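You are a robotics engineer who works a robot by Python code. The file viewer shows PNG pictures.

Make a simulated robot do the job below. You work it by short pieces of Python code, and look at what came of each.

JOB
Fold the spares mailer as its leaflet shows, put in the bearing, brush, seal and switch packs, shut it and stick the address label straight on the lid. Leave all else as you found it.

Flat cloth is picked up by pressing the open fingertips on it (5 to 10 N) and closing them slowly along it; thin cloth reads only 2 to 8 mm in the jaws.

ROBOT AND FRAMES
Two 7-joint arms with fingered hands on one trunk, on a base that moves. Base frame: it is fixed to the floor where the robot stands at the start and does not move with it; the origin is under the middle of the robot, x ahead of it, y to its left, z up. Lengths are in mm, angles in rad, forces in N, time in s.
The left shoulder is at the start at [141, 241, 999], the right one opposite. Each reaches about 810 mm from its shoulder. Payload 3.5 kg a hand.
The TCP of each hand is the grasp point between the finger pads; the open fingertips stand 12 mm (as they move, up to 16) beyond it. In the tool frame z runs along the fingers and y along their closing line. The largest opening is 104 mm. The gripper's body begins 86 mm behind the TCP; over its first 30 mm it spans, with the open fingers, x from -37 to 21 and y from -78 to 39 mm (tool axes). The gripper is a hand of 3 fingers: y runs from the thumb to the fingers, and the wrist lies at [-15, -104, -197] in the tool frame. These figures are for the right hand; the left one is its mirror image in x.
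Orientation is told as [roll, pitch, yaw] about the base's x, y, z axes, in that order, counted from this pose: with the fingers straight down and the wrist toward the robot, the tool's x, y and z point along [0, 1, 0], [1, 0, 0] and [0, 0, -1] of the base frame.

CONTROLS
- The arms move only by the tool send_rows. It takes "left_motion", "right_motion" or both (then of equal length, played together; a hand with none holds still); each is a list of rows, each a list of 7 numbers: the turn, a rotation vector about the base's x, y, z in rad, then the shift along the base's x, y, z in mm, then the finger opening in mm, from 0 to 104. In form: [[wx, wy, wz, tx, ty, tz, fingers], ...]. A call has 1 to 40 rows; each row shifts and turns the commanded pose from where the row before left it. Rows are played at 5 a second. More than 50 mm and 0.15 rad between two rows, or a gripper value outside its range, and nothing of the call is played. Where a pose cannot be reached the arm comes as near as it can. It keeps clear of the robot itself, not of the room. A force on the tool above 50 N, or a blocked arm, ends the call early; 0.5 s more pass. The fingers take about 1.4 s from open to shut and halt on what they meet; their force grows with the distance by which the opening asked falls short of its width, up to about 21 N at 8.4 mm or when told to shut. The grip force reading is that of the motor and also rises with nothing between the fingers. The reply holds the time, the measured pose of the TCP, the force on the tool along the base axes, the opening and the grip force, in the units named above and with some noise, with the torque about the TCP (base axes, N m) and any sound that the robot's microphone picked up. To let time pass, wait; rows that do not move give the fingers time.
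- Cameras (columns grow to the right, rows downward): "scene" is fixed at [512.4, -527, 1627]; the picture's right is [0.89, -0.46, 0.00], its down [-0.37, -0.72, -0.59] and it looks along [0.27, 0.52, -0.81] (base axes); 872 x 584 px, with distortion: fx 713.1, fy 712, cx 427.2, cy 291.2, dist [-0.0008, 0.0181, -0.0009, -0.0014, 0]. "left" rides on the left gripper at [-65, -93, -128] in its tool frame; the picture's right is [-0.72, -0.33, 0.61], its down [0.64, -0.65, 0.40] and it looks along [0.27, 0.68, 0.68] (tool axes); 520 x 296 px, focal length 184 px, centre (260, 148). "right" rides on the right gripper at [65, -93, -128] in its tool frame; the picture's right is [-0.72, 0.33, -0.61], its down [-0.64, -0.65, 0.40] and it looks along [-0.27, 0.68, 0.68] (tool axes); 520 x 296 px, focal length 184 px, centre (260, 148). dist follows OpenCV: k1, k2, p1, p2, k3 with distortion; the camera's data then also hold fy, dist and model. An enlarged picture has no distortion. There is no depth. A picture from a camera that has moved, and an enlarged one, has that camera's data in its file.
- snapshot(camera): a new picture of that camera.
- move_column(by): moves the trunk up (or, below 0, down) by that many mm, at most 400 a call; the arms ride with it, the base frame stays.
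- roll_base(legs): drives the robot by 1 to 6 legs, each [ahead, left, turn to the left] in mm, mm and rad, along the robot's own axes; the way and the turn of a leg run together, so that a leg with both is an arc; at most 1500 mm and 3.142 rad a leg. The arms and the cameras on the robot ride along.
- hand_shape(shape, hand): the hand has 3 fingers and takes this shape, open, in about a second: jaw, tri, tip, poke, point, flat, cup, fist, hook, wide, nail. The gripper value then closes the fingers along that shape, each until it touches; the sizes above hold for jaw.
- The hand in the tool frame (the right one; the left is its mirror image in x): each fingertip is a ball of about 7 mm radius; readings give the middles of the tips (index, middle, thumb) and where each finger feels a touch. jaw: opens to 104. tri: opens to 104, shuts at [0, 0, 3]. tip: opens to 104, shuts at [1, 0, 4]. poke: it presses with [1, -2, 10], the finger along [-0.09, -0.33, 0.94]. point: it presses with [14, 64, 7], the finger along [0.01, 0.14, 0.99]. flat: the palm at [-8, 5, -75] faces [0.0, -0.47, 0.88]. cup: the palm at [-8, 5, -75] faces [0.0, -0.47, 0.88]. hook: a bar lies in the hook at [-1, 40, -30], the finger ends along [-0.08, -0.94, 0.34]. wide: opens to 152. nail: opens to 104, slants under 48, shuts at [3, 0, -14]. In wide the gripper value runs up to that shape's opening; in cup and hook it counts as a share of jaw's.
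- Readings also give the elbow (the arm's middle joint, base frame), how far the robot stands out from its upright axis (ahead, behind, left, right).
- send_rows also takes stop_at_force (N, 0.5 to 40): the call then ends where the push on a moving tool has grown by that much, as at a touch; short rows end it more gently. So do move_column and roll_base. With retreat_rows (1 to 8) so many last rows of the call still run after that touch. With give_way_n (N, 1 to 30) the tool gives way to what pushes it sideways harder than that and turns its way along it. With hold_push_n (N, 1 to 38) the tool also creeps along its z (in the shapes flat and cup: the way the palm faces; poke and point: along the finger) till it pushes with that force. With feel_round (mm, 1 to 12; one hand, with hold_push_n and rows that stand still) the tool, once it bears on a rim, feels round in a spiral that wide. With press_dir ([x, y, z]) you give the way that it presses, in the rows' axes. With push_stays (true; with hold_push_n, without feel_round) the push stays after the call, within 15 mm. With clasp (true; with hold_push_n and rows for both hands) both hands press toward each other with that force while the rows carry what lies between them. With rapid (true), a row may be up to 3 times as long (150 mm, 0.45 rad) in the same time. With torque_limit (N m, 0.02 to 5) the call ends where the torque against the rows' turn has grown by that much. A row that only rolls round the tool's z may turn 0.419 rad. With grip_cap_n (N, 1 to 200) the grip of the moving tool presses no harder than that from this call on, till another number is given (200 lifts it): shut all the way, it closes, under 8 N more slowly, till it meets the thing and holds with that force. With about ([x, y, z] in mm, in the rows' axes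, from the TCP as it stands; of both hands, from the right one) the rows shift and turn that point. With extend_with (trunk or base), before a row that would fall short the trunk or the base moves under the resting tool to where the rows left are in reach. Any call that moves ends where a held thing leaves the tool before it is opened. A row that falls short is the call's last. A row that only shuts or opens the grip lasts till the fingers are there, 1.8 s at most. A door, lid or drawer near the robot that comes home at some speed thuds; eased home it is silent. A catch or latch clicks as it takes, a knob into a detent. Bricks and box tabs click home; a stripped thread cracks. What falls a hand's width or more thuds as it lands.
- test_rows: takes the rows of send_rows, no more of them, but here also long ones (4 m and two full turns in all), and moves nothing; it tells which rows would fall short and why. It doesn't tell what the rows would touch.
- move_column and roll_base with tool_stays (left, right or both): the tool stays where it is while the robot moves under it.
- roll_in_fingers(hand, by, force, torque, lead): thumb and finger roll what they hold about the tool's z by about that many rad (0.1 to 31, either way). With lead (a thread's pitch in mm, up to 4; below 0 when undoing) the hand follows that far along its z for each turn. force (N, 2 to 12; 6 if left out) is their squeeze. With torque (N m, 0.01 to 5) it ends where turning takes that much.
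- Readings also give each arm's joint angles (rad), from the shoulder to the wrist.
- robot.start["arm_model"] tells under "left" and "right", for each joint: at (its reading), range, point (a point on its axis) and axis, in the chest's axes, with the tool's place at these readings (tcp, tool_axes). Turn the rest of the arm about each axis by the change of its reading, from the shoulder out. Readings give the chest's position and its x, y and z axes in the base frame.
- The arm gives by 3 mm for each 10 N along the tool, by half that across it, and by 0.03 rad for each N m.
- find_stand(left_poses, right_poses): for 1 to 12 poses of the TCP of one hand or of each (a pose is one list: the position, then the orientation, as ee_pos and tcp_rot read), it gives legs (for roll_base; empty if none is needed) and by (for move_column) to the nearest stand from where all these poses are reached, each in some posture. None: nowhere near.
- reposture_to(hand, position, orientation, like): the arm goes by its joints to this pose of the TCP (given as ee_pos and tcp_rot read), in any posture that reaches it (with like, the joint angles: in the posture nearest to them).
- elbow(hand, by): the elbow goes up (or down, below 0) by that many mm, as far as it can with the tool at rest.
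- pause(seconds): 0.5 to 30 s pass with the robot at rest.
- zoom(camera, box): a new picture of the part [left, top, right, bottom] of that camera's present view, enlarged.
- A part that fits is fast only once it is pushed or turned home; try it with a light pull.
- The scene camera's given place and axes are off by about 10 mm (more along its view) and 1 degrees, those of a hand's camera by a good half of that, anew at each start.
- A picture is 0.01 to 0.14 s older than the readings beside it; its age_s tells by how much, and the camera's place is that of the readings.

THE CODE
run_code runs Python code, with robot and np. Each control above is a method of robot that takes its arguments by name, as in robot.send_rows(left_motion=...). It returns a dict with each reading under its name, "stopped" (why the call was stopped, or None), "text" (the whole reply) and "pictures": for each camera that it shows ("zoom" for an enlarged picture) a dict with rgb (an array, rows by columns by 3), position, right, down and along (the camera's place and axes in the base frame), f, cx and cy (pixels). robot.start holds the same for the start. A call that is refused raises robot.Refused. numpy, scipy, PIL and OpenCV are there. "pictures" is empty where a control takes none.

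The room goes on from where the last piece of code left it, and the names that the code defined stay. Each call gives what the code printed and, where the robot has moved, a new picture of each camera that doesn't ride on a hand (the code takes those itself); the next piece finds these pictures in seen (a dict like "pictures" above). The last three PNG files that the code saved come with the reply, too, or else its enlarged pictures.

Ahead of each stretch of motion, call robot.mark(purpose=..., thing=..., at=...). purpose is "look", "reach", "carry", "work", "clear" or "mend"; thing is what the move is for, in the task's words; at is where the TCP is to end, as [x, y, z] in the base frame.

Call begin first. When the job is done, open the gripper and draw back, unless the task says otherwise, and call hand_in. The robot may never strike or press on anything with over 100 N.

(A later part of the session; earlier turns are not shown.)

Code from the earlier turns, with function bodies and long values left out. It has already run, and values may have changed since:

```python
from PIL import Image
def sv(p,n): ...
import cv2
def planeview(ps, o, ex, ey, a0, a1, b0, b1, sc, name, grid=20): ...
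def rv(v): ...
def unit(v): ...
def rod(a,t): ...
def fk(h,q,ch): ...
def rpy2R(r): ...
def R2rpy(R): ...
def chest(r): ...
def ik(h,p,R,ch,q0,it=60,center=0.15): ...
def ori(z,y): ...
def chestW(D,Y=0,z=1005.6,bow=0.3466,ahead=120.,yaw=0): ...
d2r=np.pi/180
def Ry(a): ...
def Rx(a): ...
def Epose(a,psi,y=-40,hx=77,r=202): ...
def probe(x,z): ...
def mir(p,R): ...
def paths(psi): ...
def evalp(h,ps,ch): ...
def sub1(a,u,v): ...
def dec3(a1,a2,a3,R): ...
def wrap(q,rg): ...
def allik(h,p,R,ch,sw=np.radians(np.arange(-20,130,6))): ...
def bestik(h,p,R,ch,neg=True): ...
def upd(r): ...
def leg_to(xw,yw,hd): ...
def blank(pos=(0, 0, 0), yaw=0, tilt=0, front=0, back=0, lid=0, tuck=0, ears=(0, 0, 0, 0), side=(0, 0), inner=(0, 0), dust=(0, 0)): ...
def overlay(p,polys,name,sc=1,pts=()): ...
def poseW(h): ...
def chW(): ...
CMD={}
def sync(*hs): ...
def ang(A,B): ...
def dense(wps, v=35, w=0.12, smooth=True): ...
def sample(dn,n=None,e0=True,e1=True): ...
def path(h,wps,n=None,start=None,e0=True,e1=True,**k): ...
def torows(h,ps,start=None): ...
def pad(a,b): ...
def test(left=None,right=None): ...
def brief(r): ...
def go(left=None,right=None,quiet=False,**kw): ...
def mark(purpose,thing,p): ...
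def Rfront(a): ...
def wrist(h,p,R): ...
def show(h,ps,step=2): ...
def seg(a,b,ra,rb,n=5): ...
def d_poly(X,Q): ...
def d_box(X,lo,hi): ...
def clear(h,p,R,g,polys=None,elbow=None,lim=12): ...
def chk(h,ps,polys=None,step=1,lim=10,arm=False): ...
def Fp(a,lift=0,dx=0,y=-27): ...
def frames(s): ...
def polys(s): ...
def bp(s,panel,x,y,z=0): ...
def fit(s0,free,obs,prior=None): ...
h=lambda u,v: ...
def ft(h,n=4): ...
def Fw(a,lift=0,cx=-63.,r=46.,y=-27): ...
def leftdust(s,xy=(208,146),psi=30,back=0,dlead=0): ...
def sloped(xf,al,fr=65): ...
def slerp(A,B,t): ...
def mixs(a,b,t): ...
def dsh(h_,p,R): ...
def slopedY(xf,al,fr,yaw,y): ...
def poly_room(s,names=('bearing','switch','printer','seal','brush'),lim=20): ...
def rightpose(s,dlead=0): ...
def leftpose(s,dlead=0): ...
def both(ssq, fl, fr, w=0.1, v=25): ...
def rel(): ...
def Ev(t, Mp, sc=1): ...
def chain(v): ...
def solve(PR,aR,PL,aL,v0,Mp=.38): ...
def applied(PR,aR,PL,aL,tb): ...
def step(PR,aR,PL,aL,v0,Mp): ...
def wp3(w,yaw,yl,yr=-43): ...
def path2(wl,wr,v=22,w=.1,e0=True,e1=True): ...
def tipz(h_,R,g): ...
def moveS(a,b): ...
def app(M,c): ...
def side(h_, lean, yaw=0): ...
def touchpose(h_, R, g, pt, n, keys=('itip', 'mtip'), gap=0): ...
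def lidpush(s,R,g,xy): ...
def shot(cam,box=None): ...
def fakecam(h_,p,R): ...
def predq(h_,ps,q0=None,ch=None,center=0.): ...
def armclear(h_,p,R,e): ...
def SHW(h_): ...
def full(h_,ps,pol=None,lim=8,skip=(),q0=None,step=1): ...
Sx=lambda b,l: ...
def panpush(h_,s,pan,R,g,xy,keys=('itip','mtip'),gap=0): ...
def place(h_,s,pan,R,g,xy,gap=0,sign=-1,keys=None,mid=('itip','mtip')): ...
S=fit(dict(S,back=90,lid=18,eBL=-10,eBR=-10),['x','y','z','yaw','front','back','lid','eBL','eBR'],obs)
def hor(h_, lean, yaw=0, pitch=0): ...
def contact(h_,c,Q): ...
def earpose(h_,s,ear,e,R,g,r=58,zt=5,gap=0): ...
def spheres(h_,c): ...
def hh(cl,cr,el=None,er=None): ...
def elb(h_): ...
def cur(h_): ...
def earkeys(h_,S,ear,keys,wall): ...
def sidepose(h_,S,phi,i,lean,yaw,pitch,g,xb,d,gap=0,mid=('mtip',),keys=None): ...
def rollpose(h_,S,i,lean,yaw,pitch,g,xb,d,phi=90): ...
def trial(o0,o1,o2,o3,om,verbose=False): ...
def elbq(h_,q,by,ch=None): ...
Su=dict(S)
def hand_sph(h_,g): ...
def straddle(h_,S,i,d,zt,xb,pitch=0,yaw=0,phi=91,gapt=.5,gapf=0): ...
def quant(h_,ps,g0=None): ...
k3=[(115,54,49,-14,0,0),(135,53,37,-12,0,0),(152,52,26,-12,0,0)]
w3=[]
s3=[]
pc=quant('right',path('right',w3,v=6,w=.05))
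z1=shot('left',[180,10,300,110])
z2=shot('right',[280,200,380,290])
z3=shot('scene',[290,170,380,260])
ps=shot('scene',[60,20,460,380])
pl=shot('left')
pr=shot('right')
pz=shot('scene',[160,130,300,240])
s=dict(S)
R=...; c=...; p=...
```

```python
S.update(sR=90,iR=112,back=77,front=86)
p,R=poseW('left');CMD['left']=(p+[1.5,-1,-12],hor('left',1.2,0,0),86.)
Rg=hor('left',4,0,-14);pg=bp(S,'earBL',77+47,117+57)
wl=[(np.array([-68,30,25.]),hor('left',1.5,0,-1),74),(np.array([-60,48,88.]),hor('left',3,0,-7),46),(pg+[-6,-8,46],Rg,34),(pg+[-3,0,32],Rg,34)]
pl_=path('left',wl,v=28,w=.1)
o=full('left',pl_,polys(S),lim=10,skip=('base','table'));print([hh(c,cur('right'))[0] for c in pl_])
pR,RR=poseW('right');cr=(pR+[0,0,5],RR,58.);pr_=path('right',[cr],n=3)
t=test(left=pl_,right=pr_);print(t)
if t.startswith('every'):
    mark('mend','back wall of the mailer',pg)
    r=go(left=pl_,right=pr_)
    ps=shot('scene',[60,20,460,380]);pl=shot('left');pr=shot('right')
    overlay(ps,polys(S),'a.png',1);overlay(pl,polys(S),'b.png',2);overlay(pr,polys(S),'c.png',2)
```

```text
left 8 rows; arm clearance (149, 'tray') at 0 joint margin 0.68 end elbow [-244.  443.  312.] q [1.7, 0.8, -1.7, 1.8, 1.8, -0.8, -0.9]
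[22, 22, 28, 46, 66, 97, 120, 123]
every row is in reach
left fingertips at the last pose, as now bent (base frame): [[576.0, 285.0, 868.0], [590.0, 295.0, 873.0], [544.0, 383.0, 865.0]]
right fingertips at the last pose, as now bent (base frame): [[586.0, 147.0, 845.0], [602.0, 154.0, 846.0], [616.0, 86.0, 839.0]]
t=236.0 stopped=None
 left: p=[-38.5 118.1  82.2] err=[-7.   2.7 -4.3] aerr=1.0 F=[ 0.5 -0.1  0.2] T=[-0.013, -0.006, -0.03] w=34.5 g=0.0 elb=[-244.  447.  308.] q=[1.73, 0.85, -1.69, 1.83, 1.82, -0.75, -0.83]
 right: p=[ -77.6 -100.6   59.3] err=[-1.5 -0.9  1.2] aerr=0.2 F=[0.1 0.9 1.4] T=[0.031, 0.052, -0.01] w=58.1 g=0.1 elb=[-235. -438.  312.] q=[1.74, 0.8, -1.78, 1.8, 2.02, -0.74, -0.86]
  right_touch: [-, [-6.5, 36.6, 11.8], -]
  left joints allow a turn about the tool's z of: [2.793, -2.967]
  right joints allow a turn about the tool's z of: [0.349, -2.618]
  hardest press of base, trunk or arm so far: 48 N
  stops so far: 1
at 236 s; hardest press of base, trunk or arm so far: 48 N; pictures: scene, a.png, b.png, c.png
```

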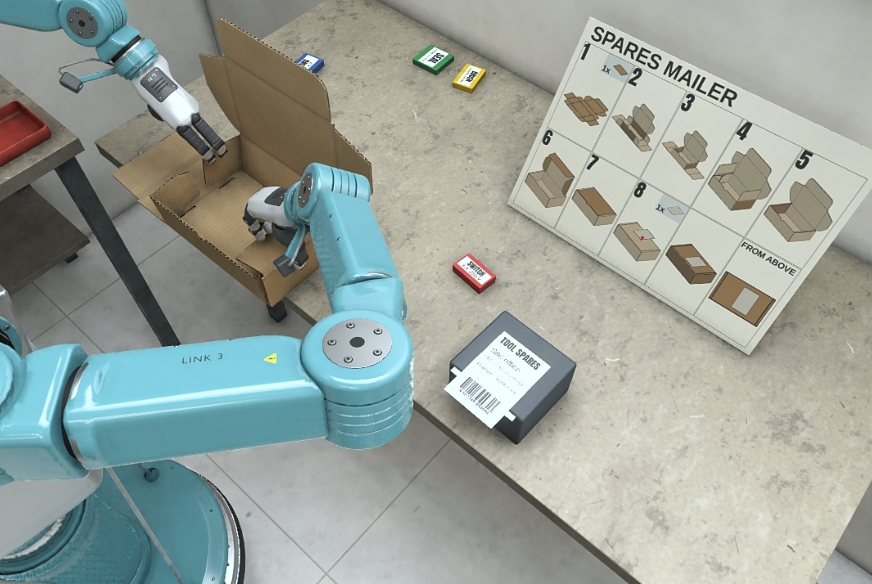

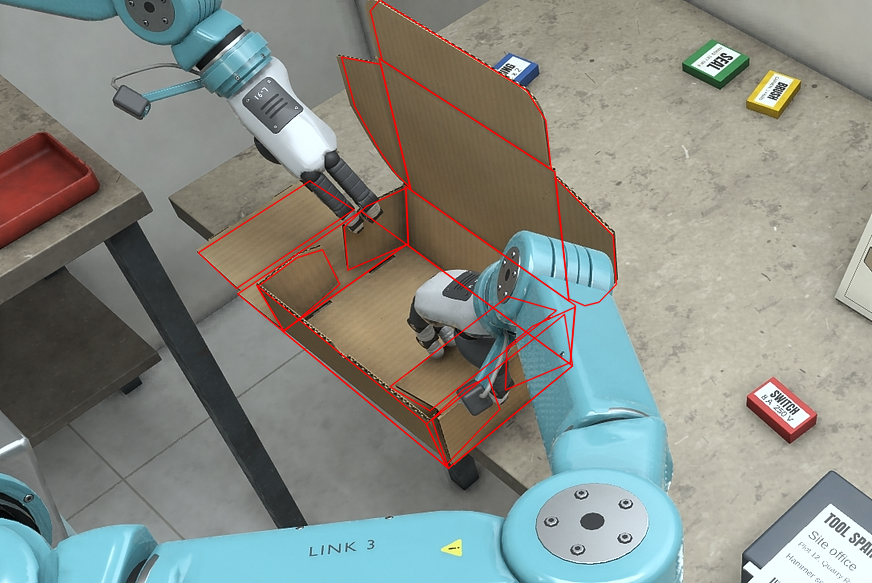

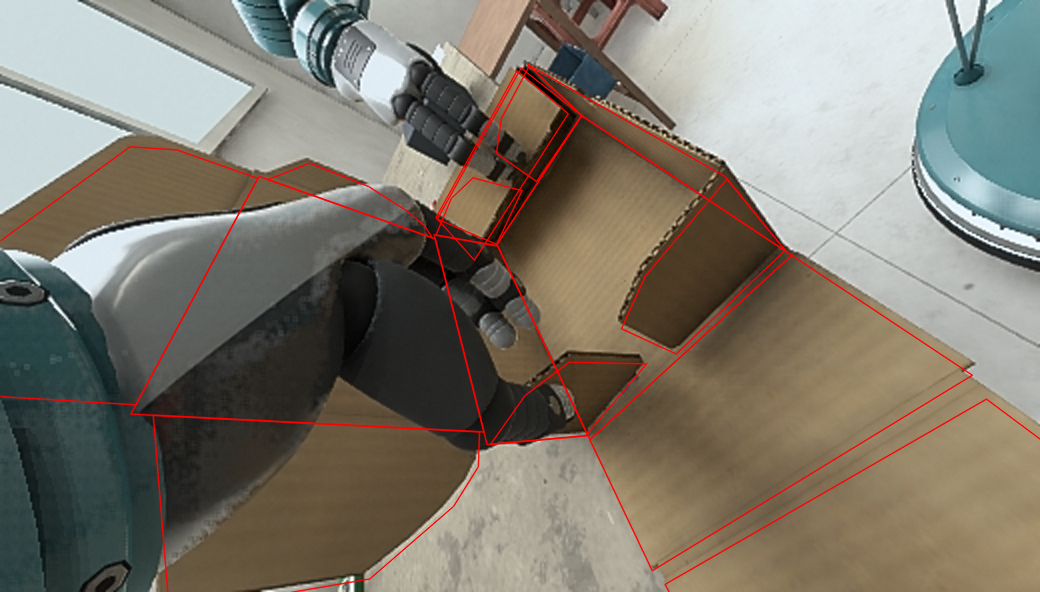

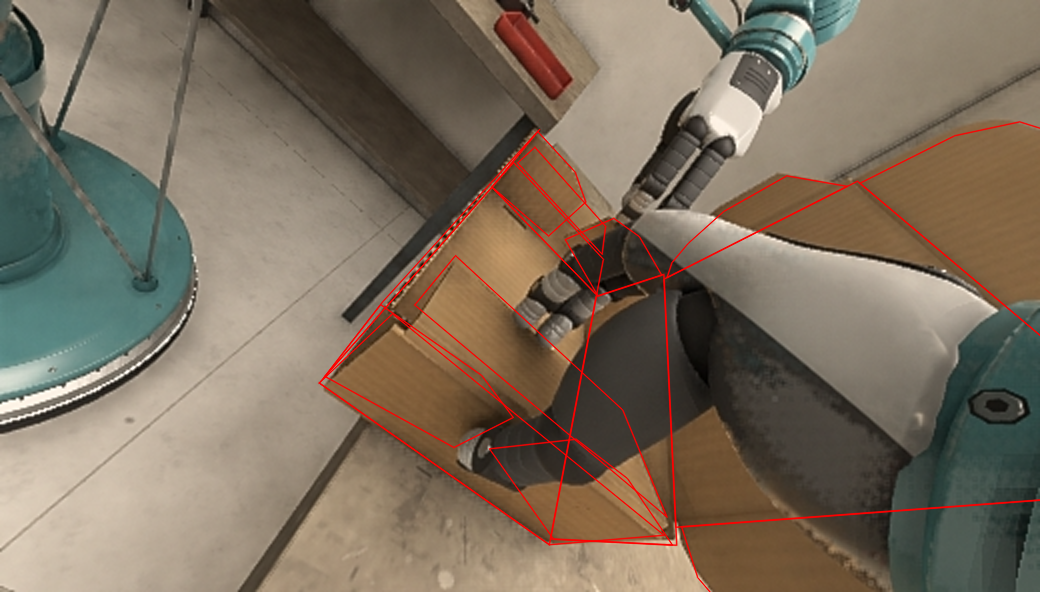

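```python
p,R=poseW('left');CMD['left']=(p+[0,0,1],R,34.)
pg=bp(S,'earBL',77+46,117+57)
pl_=path('left',[(pg+[0,1,0],Rg,26)],n=3)+[(pg+[0,1,0],Rg,0)]
r=go(left=pl_,grip_cap_n=9)
arc=[]
for a in(80,84,88):
    s2=dict(S);s2['back']=a;arc.append((bp(s2,'earBL',77+46,117+57)+[0,1,0],Ry(-(a-77)*d2r*.6)@Rg,0))
r=go(left=path('left',arc,n=5),stop_at_force=7)
ps=shot('scene',[60,20,460,380]);pl=shot('left');pr=shot('right')
overlay(ps,polys(s2),'a.png',1);overlay(pl,polys(s2),'b.png',2);overlay(pr,polys(s2),'c.png',2)
```

```text
t=238.6 stopped=None
 left: p=[-26.7 116.8  54.7] err=[2.  0.4 1.2] aerr=0.6 F=[-0.1 -0.3 -0.7] T=[0.0, 0.0, -0.1] w=0.2 g=8.7 elb=[-241.  438.  294.] q=[1.66, 0.83, -1.68, 1.76, 1.82, -0.7, -0.9]
 right: p=[ -77.2 -100.7   58.8] err=[-1.1 -1.   0.7] aerr=0.2 F=[ 0.4 -0.6  0.5] T=[0.026, 0.011, 0.0] w=58.1 g=0.0 elb=[-231. -440.  309.] q=[1.73, 0.8, -1.78, 1.8, 2.02, -0.74, -0.86]
  left_touch: [[-4.6, -2.4, 3.7], [11.7, 0.0, 4.4], [-0.2, -4.6, 2.8]]
  right_touch: [-, [-7.2, 35.1, 11.8], -]
  left joints allow a turn about the tool's z of: [2.618, -0.175]
  hardest press of base, trunk or arm so far: 48 N
  stops so far: 1
t=240.1 stopped=None
 left: p=[-37.4 117.9  47.6] err=[1.4 1.5 3.7] aerr=0.3 F=[-1.3 -1.5  2.6] T=[0.01, -0.058, -0.07] w=0.1 g=8.7 elb=[-256.  455.  294.] q=[1.64, 0.88, -1.72, 1.89, 1.61, -0.58, -0.8]
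 right: p=[ -77.7 -100.2   57.8] err=[-1.7 -0.4 -0.3] aerr=0.2 F=[ 0.2  0.1 -0.1] T=[0.039, -0.037, 0.0] w=58.0 g=0.1 elb=[-231. -440.  309.] q=[1.73, 0.8, -1.78, 1.8, 2.02, -0.74, -0.86]
  left_touch: [[-5.6, -2.2, 2.7], [12.3, 0.3, 4.1], [0.5, -5.3, 2.8]]
  right_touch: [-, [-7.1, 34.7, 11.9], -]
  left joints allow a turn about the tool's z of: [3.316, -0.175]
  hardest press of base, trunk or arm so far: 48 N
  stops so far: 1
at 240 s; hardest press of base, trunk or arm so far: 48 N; pictures: scene, a.png, b.png, c.png
```

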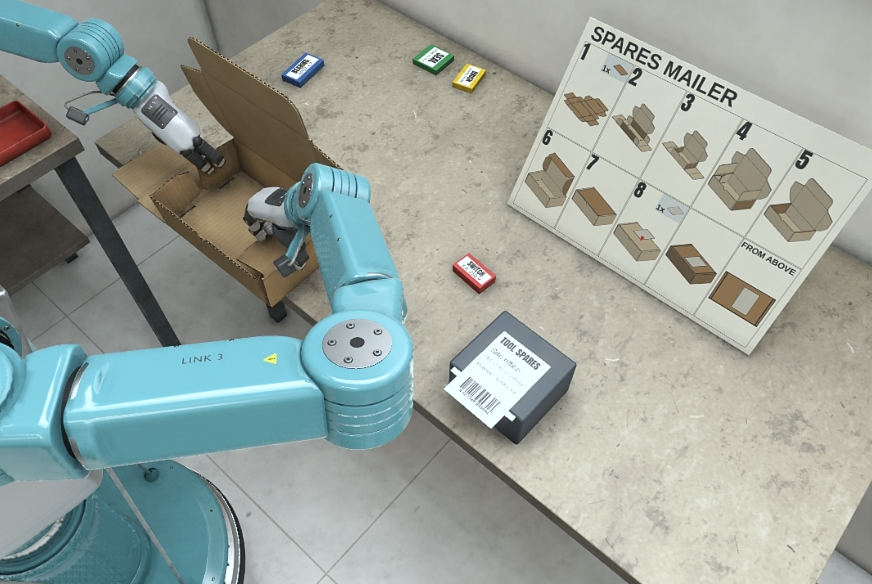

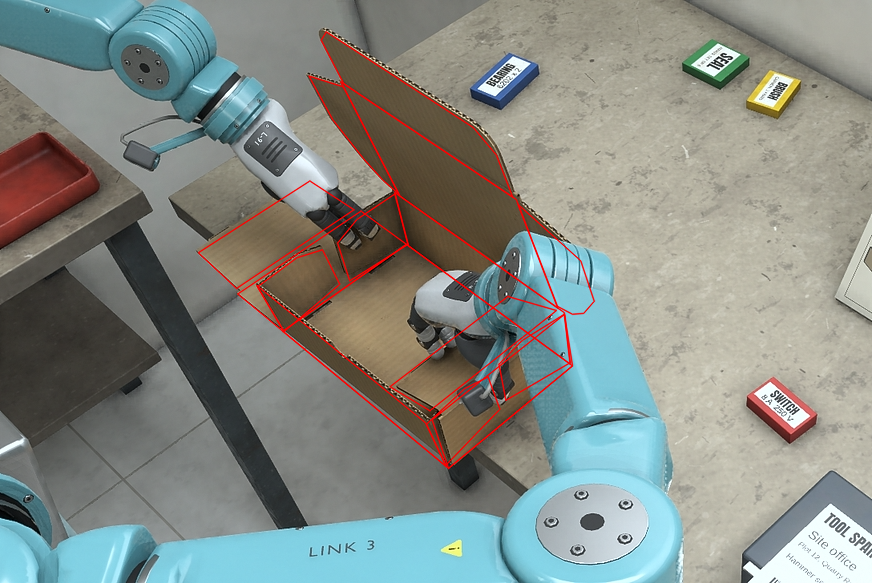

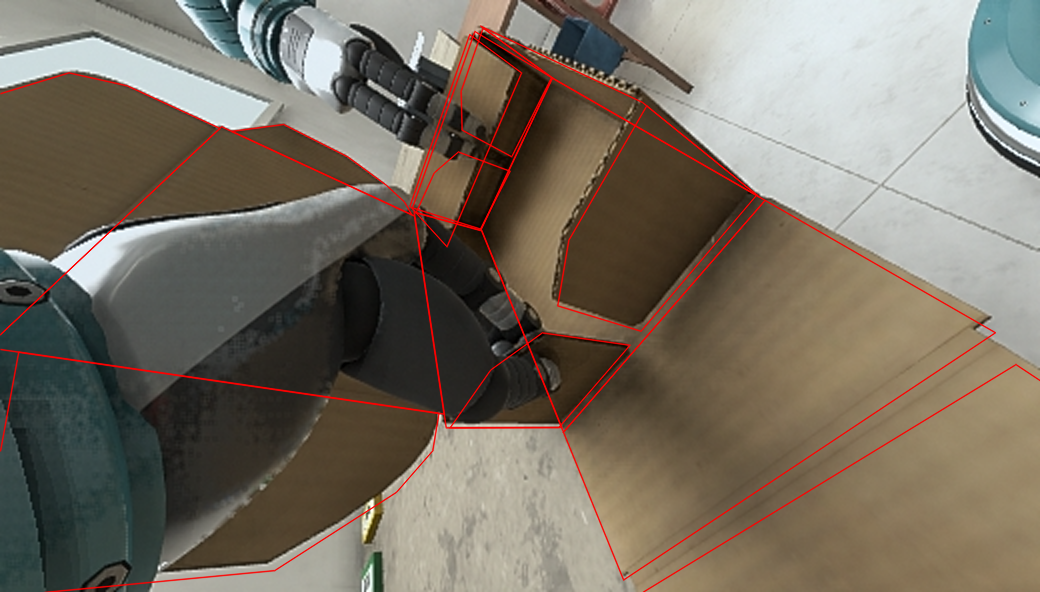

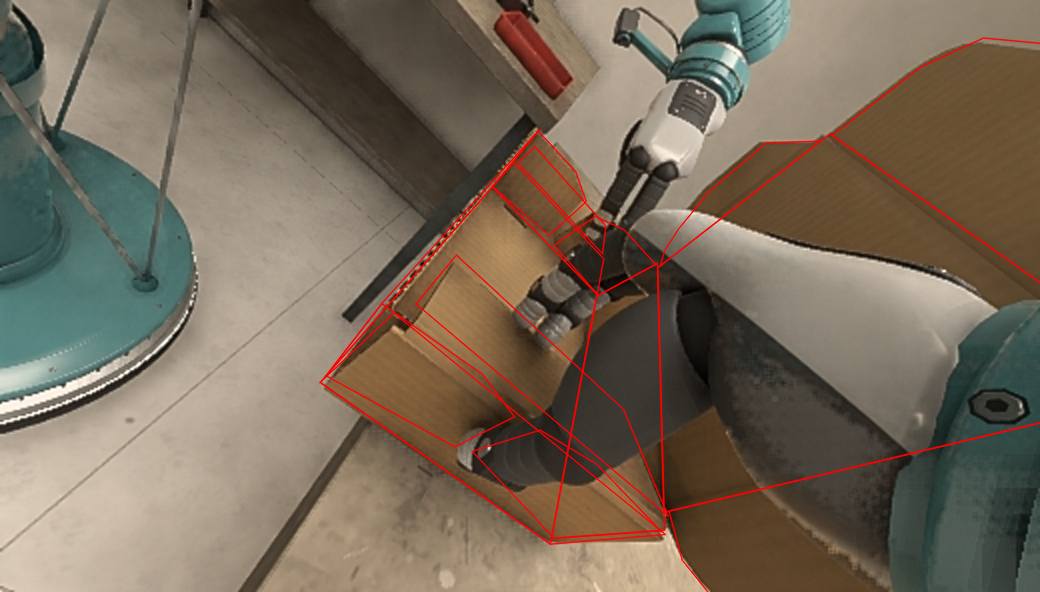

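```python
S.update(back=88);Su=dict(S)
p,R=poseW('right');CMD['right']=(p+[.5,0,.3],CMD['right'][1],58.)
k3=[(122,53,46,-14,0,0),(137,53,36,-12,0,0),(152,52,26,-12,0,0)]
w3=[];s3=[]
for k in k3:
    c,s2,l=straddle('right',Su,*k,phi=90,gapt=.5);w3.append(c);s3.append(s2);print(c[0].round(1),round(l),round(c[2]))
pc=quant('right',path('right',w3,v=4.5,w=.05));print([round(c[2]) for c in pc])
mark('work','right inner wall of the mailer',w3[-1][0])
r=go(right=pc,stop_at_force=10)
ps=shot('scene',[200,130,480,400]);pl=shot('left');pr=shot('right')
s=s3[2]
overlay(ps,polys(s),'a.png',1);overlay(pl,polys(s),'b.png',2);overlay(pr,polys(s),'c.png',2)
```

```text
[ -76.9 -100.6   52.2] 6 51
[ -74.8 -103.8   40.7] 3 44
[ -74.8 -108.9   30.7] 4 34
[58, 51, 51, 46, 46, 40, 36, 36]
t=242.2 stopped=None
 left: p=[-36.6 118.1  45.7] err=[2.3 1.7 1.8] aerr=0.3 F=[0.1 0.8 1. ] T=[0.019, -0.061, 0.0] w=0.1 g=9.0 elb=[-252.  453.  296.] q=[1.64, 0.88, -1.73, 1.88, 1.61, -0.58, -0.8]
 right: p=[ -75.6 -107.8   32. ] err=[-0.7  1.1  1.3] aerr=0.4 F=[0.4 1.1 2. ] T=[0.013, 0.006, 0.0] w=34.4 g=0.1 elb=[-227. -435.  301.] q=[1.7, 0.78, -1.82, 1.75, 2.01, -0.74, -0.88]
  left_touch: [[-5.6, -1.3, 2.9], [10.6, -1.7, 2.5], [0.6, -5.1, 2.4]]
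  right_touch: [[5.7, 18.3, 6.4], [-10.7, 17.7, 6.0], -]
  right joints allow a turn about the tool's z of: [0.349, -2.618]
  hardest press of base, trunk or arm so far: 48 N
  stops so far: 1
at 242 s; hardest press of base, trunk or arm so far: 48 N; pictures: scene, a.png, b.png, c.png
```

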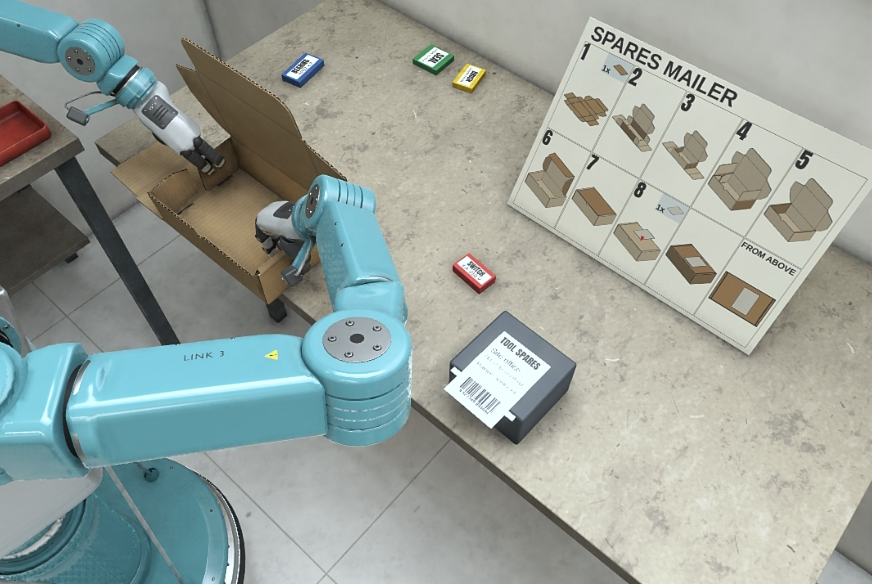

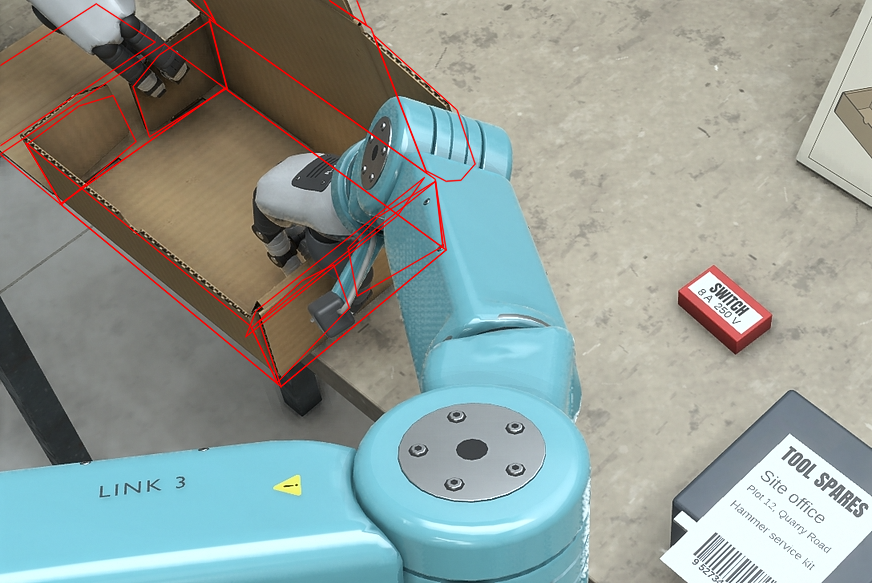

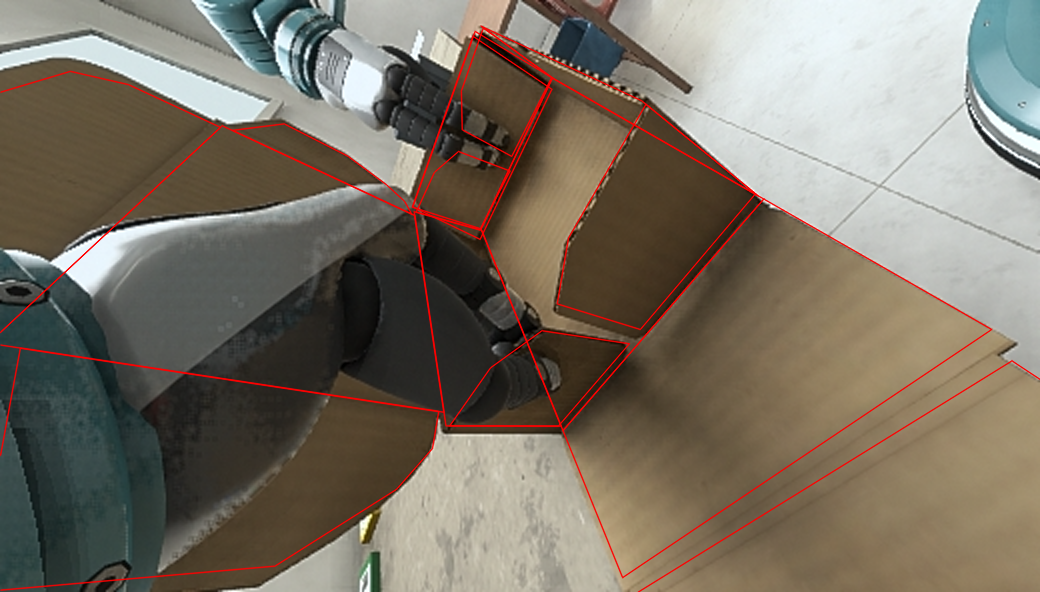

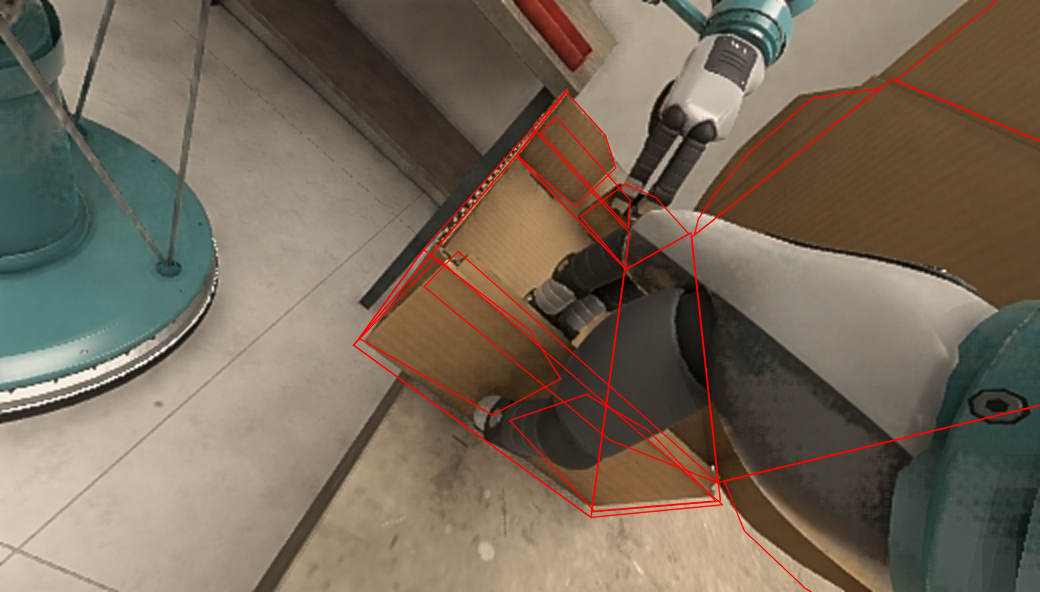

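```python
s=fit(s,['x','y','yaw','sR'],[(pr,h(361,340),'base',(-77,-121)),(pr,h(592,507),'base',(77,-121)),(pr,h(720,498),'sideR',(77,-194,-1.3)),(ps,(278,381),'base',(-77,-121)),(pl,h(1015,345),'sideL',(-77,193,1.3)),(pl,h(560,432),'base',(77,118)),(pl,h(762,200),'base',(-77,118))])
S.update({k:s[k] for k in('x','y','yaw')});Su=dict(S)
c1,s2,l=straddle('right',Su,167,51,21,-12,0,0,phi=90,gapt=0);print(c1[0],l,c1[2])
pm=bp(Su,'base',-12,-116.3);R=hor('right',3,S['yaw']*-1,0);c2=(np.array([pm[0],pm[1],25.]),R,10.);print(c2[0])
pc=[(CMD['right'][0]*.5+c1[0]*.5,c1[1],29.),(c1[0],c1[1],23.),((c1[0]+c2[0])/2,R,16.),c2]
r=go(right=pc,stop_at_force=10)
ps=shot('scene',[200,130,480,400]);pl=shot('left',[190,0,300,130]);pr=shot('right')
s=dict(S);s.update(sR=90,iR=180)
overlay(ps,polys(s),'a.png',1);overlay(pl,{},'b.png',2);overlay(pr,polys(s),'c.png',2)
```

```text
{'x': -59.6, 'y': 1.2, 'yaw': 0.1, 'sR': 89.2} res [0.7, 1.5, 1.6, 0.9, 0.7, 2.2, 1.9]
[ -73.9 -109.9   24.8] 2.885981687462948 21.810200311837082
[ -71.4 -115.1   25. ]
t=244.5 stopped=None
 left: p=[-36.2 118.   45.6] err=[2.7 1.6 1.7] aerr=0.5 F=[0.7 0.9 1.3] T=[0.023, -0.052, 0.0] w=0.1 g=9.0 elb=[-252.  453.  296.] q=[1.64, 0.88, -1.73, 1.88, 1.61, -0.58, -0.8]
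 right: p=[ -71.1 -113.7   25.6] err=[0.3 1.4 0.6] aerr=0.7 F=[-1.2 -0.2  0.5] T=[-0.047, 0.018, 0.01] w=14.2 g=12.4 elb=[-229. -431.  301.] q=[1.7, 0.77, -1.82, 1.73, 2.0, -0.75, -0.89]
  left_touch: [[-6.5, -0.6, 3.1], [11.2, -2.2, 2.6], [0.3, -3.3, 2.7]]
  right_touch: [[4.9, 8.0, 2.9], [-10.5, 8.0, 3.8], [0.4, -3.3, 1.0]]
  right joints allow a turn about the tool's z of: [0.349, -2.618]
  hardest press of base, trunk or arm so far: 48 N
  stops so far: 1
at 244 s; hardest press of base, trunk or arm so far: 48 N; pictures: scene, a.png, b.png, c.png
```

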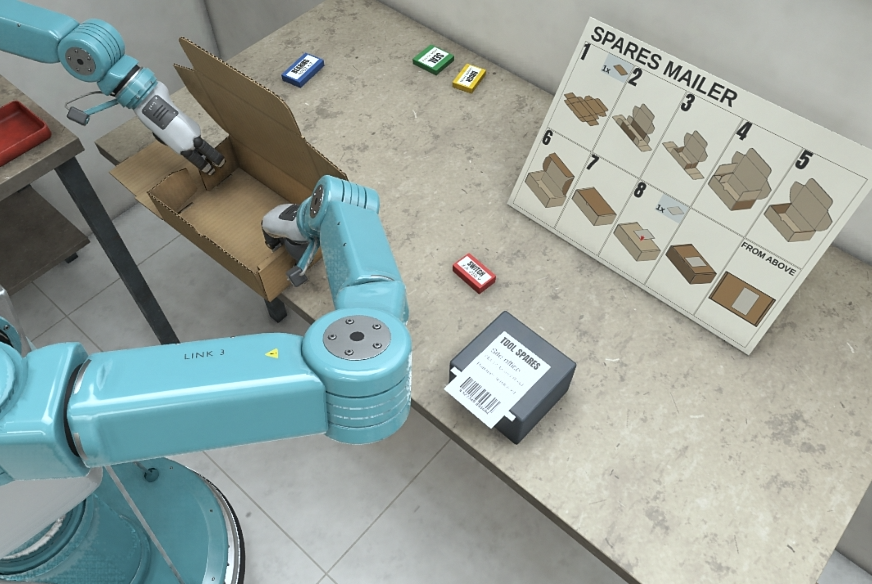

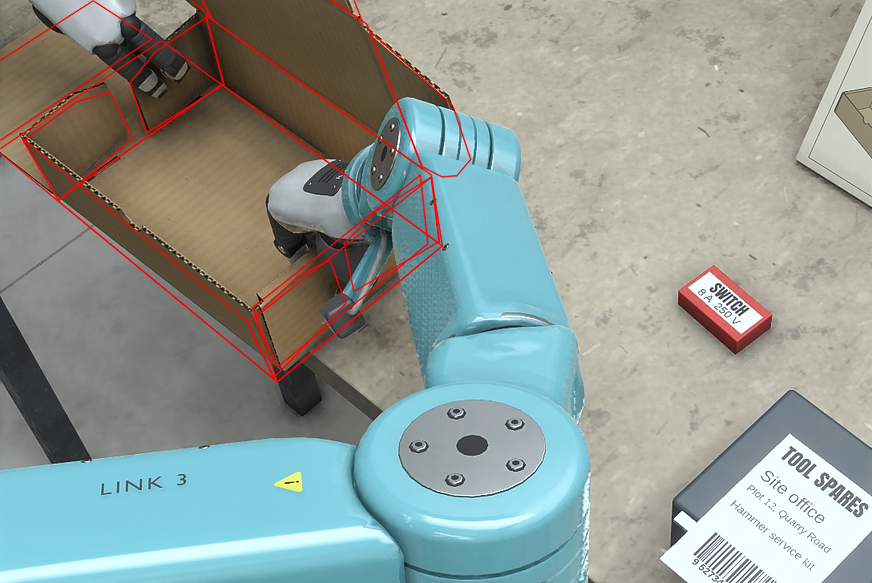

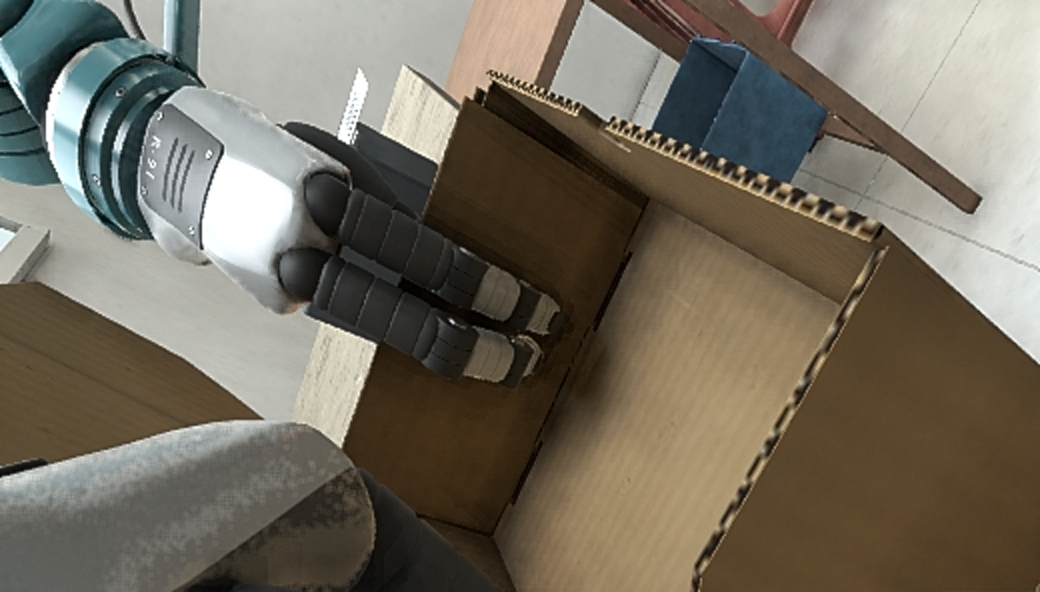

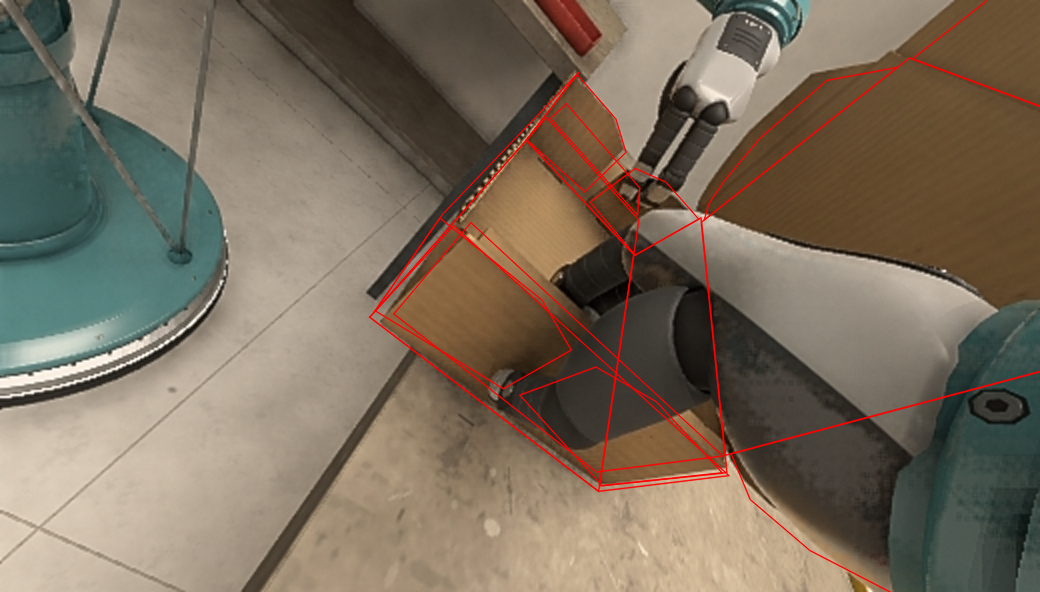

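```python
c=CMD['right']
r=go(right=[(c[0]+[0,0,-1],c[1],0.),(c[0]+[0,0,-1],c[1],0.),(c[0]+[0,0,-1],c[1],0.)])
pl=shot('left',[215,50,285,140]);pr=shot('right')
overlay(pl,{},'b.png',2);overlay(pr,polys(s),'c.png',2)
```

```text
t=245.3 stopped=None
 left: p=[-36.2 118.   45.5] err=[2.7 1.6 1.6] aerr=0.5 F=[-0.8  1.1  1. ] T=[-0.003, -0.063, 0.03] w=0.1 g=9.2 elb=[-252.  453.  296.] q=[1.64, 0.88, -1.73, 1.88, 1.61, -0.58, -0.8]
 right: p=[ -71.6 -113.9   25.4] err=[-0.3  1.2  1.4] aerr=0.7 F=[ 0.7 -1.1  0. ] T=[-0.009, 0.004, 0.02] w=11.0 g=20.5 elb=[-228. -429.  298.] q=[1.7, 0.77, -1.82, 1.73, 2.0, -0.75, -0.88]
  left_mean force: [-0.23, 0.9, 0.61]
  left_touch: [[-5.6, -1.5, 3.4], [10.8, -1.9, 3.3], [0.3, -4.2, 3.1]]
  right_mean force: [0.12, -0.55, 0.62]
  right_touch: [[5.0, 6.9, 3.1], [-10.9, 7.1, 3.1], [0.9, -2.0, 0.5]]
  right joints allow a turn about the tool's z of: [0.349, -2.618]
  hardest press of base, trunk or arm so far: 48 N
  stops so far: 1
at 245 s; hardest press of base, trunk or arm so far: 48 N; pictures: scene, b.png, c.png
```

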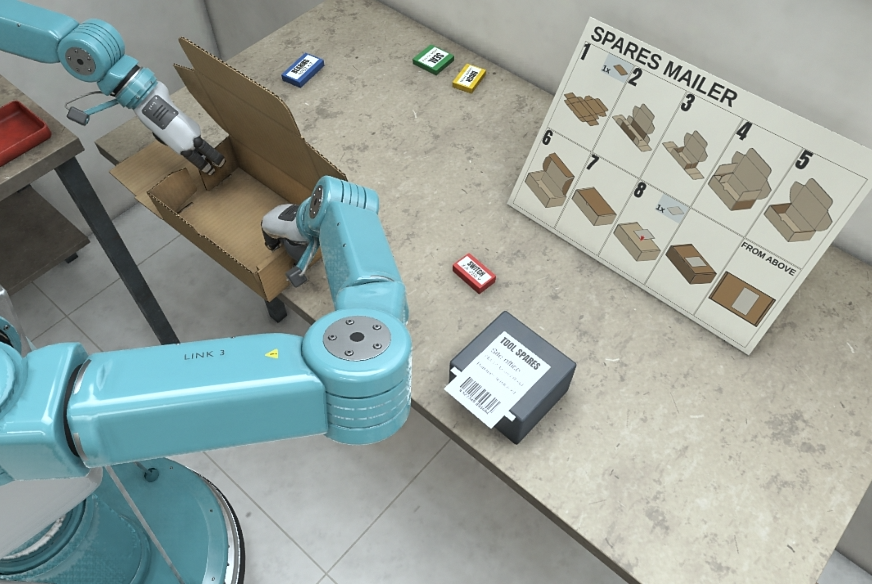

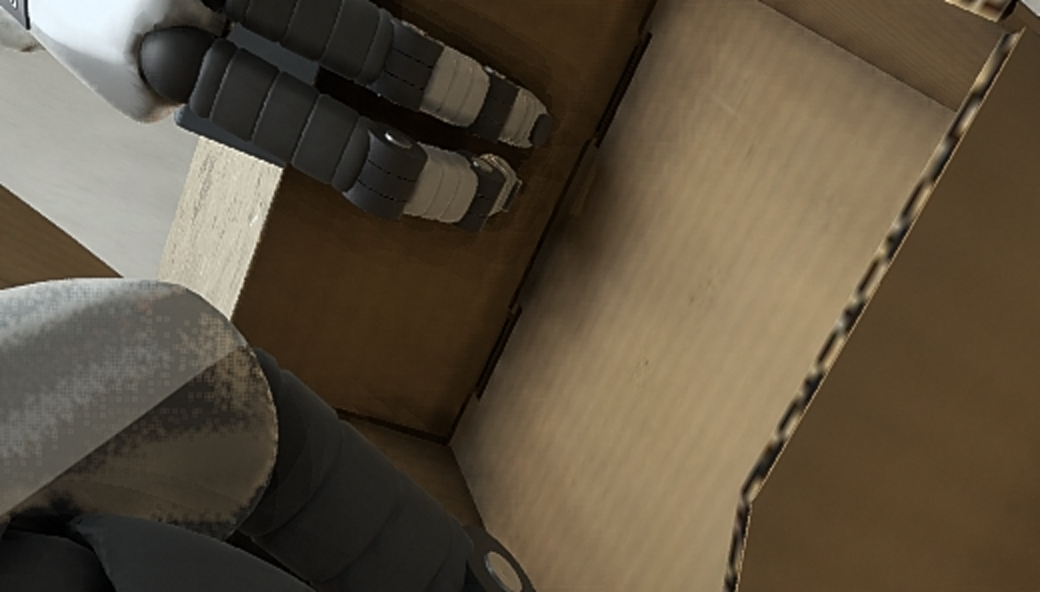

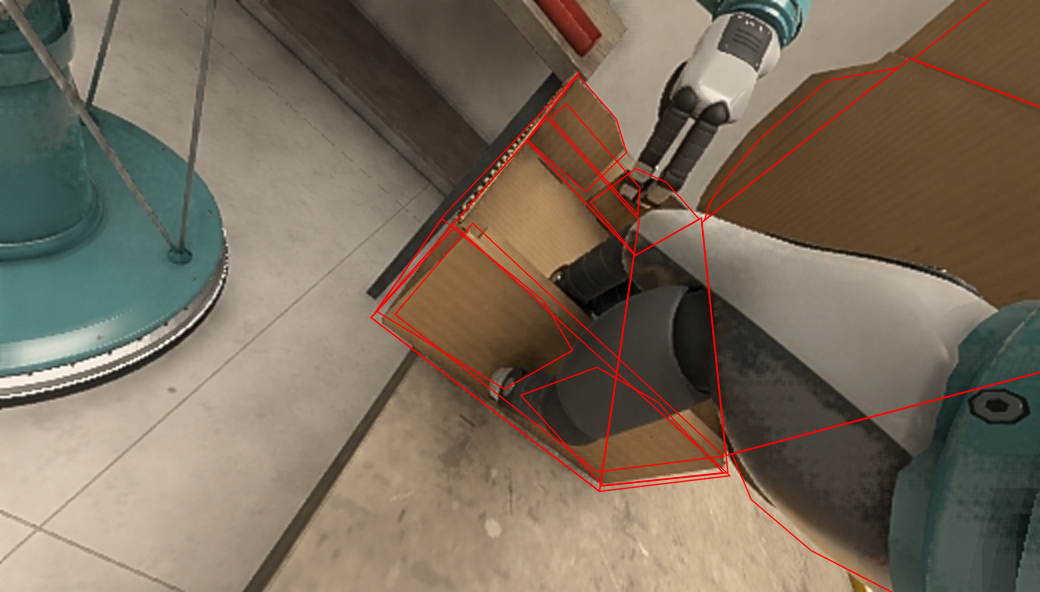

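```python
c=CMD['right']
r=go(right=[c]*7,hold_push_n=14)
pl=shot('left',[215,50,285,140]);pr=shot('right',[170,90,290,180])
overlay(pl,{},'b.png',2);overlay(pr,{},'c.png',2)
```

```text
t=247.1 stopped=None
 left: p=[-36.8 118.1  45.9] err=[2.1 1.7 2. ] aerr=0.4 F=[0.5 0.7 0.1] T=[-0.009, -0.05, 0.04] w=0.1 g=9.7 elb=[-252.  453.  296.] q=[1.64, 0.88, -1.73, 1.88, 1.61, -0.58, -0.8]
 right: p=[ -71.4 -114.5   22.5] err=[-0.   0.7 -1.5] aerr=0.5 F=[-2.6 -3.  12.9] T=[-0.035, -0.008, 0.04] w=11.3 g=20.8 elb=[-228. -431.  298.] q=[1.69, 0.77, -1.82, 1.72, 2.0, -0.75, -0.89]
  left_mean force: [0.47, 0.74, 0.31]
  left_touch: [[-7.2, 0.4, 4.2], [9.8, -2.2, 2.5], [1.4, -3.9, 3.4]]
  right_mean force: [-0.11, -4.34, 12.27]
  right_touch: [[6.6, 5.9, 2.7], [-11.6, 6.9, 2.1], [1.2, -3.5, 1.3]]
  right joints allow a turn about the tool's z of: [0.349, -2.618]
  hardest press of base, trunk or arm so far: 48 N
  stops so far: 1
at 247 s; hardest press of base, trunk or arm so far: 48 N; pictures: scene, b.png, c.png
```

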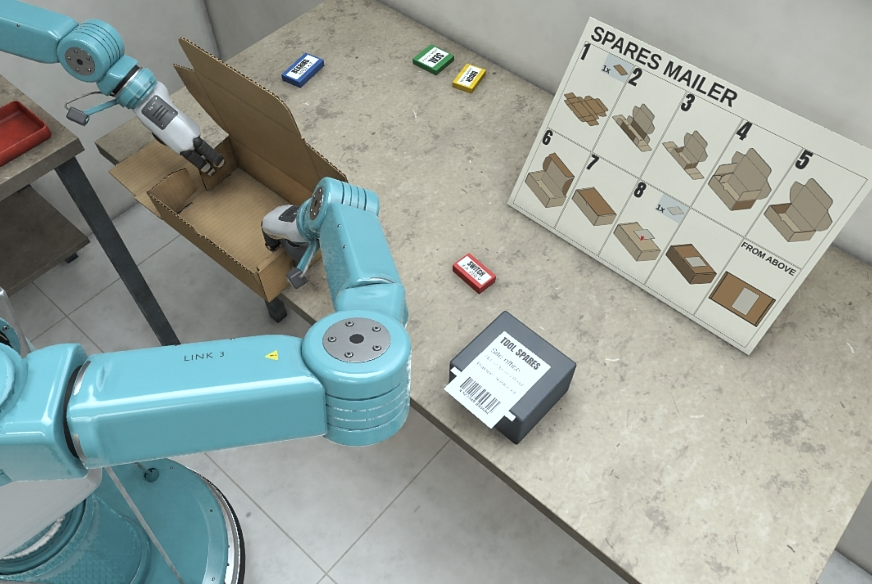

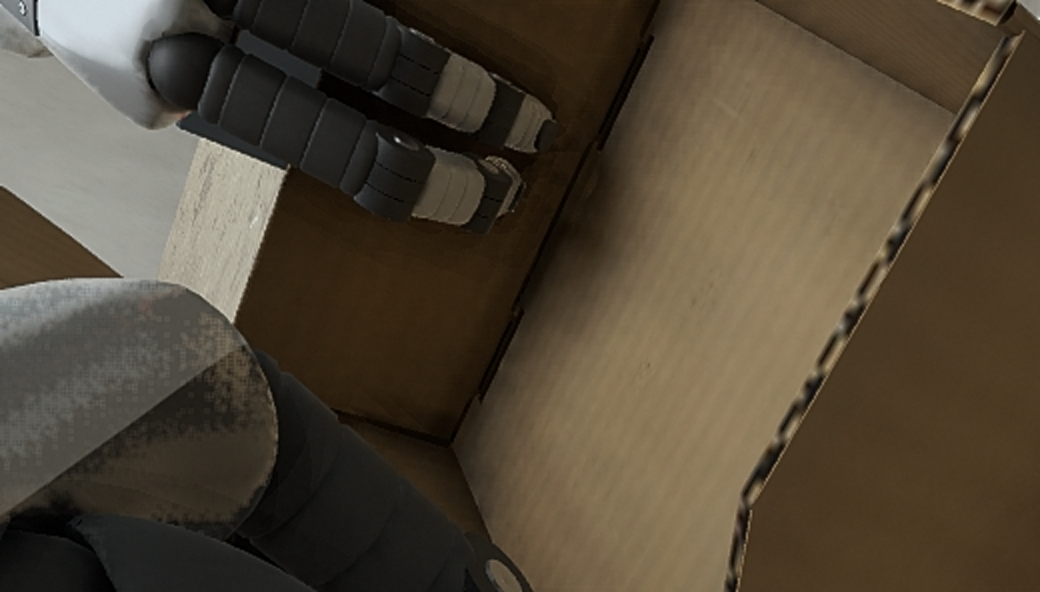

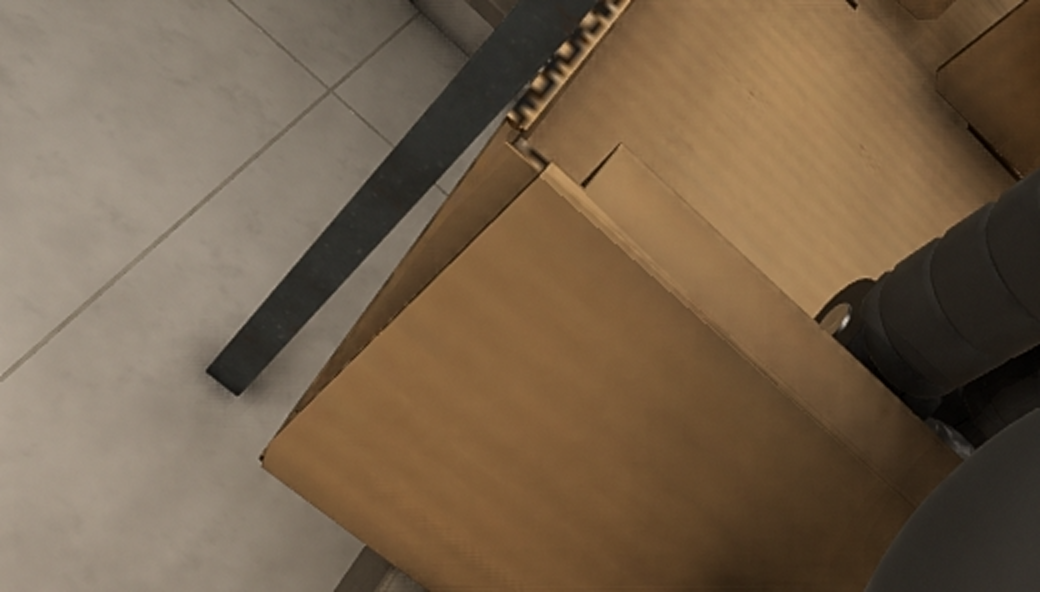

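```python
def br(p,name,sc=2,gam=.55):
    im=cv2.resize(np.ascontiguousarray(p['rgb']),None,fx=sc,fy=sc,interpolation=cv2.INTER_CUBIC);Image.fromarray((255*(im/255.)**gam).astype(np.uint8)).save(name)
z1=shot('left',[230,72,290,122]);z2=shot('left',[215,5,300,55]);z3=shot('scene',[235,235,325,305])
br(z1,'a.png');br(z2,'b.png');br(z3,'c.png',1,.8)
print(r['text'])
```

```text
time: 247.1
left_ee_pos: [563.0, 332.8, 832.9]
left_tcp_rot: [0.357, -0.071, -1.217]
left_wrist_force: [0.2, 0.8, 0.1]
left_mean force: [0.47, 0.74, 0.31]
left_torque: [0.01, -0.05, 0.04]
left_width: 0.1
left_grip_force: 9.7
left_shape: jaw
left_fingertips: [[-5.9, 4.3, 4.4], [11.0, 3.5, 2.5], [-0.1, -8.5, 3.0]]
left_touch: [[-7.2, 0.4, 4.2], [9.8, -2.2, 2.5], [1.4, -3.9, 3.4]]
left_joint angles: [1.639, 0.88, -1.726, 1.885, 1.609, -0.578, -0.803]
left_elbow: [240.1, 565.5, 1082.6]
right_ee_pos: [615.9, 103.7, 809.5]
right_tcp_rot: [-0.003, -0.044, 1.947]
right_wrist_force: [-1.3, -3.7, 12.9]
right_mean force: [-0.11, -4.34, 12.27]
right_torque: [-0.03, -0.02, 0.04]
right_width: 11.3
right_grip_force: 20.8
right_shape: jaw
right_fingertips: [[7.3, 11.2, 2.8], [-11.1, 12.6, 1.7], [1.0, -7.1, 1.1]]
right_touch: [[6.6, 5.9, 2.7], [-11.6, 6.9, 2.1], [1.2, -3.5, 1.3]]
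right_joint angles: [1.688, 0.77, -1.815, 1.724, 1.997, -0.75, -0.892]
right_elbow: [586.2, -248.5, 1085.2]
right joints allow a turn about the tool's z of: [0.349, -2.618]
trunk travel left (down, up): [-211.0, 543.0]
robot x, y, heading: [119.9, 30.8, 0.378]
stands out: [554.0, 240.0, 522.0, 501.0]
chest position: [191.5, 56.8, 1118.6]
chest axes: [[0.9092, 0.3611, -0.2073], [-0.3691, 0.9294, 0.0001], [0.1927, 0.0764, 0.9783]]
hardest press of base, trunk or arm so far: 48 N
stops so far: 1
at 247 s; hardest press of base, trunk or arm so far: 48 N; pictures: a.png, b.png, c.png
```

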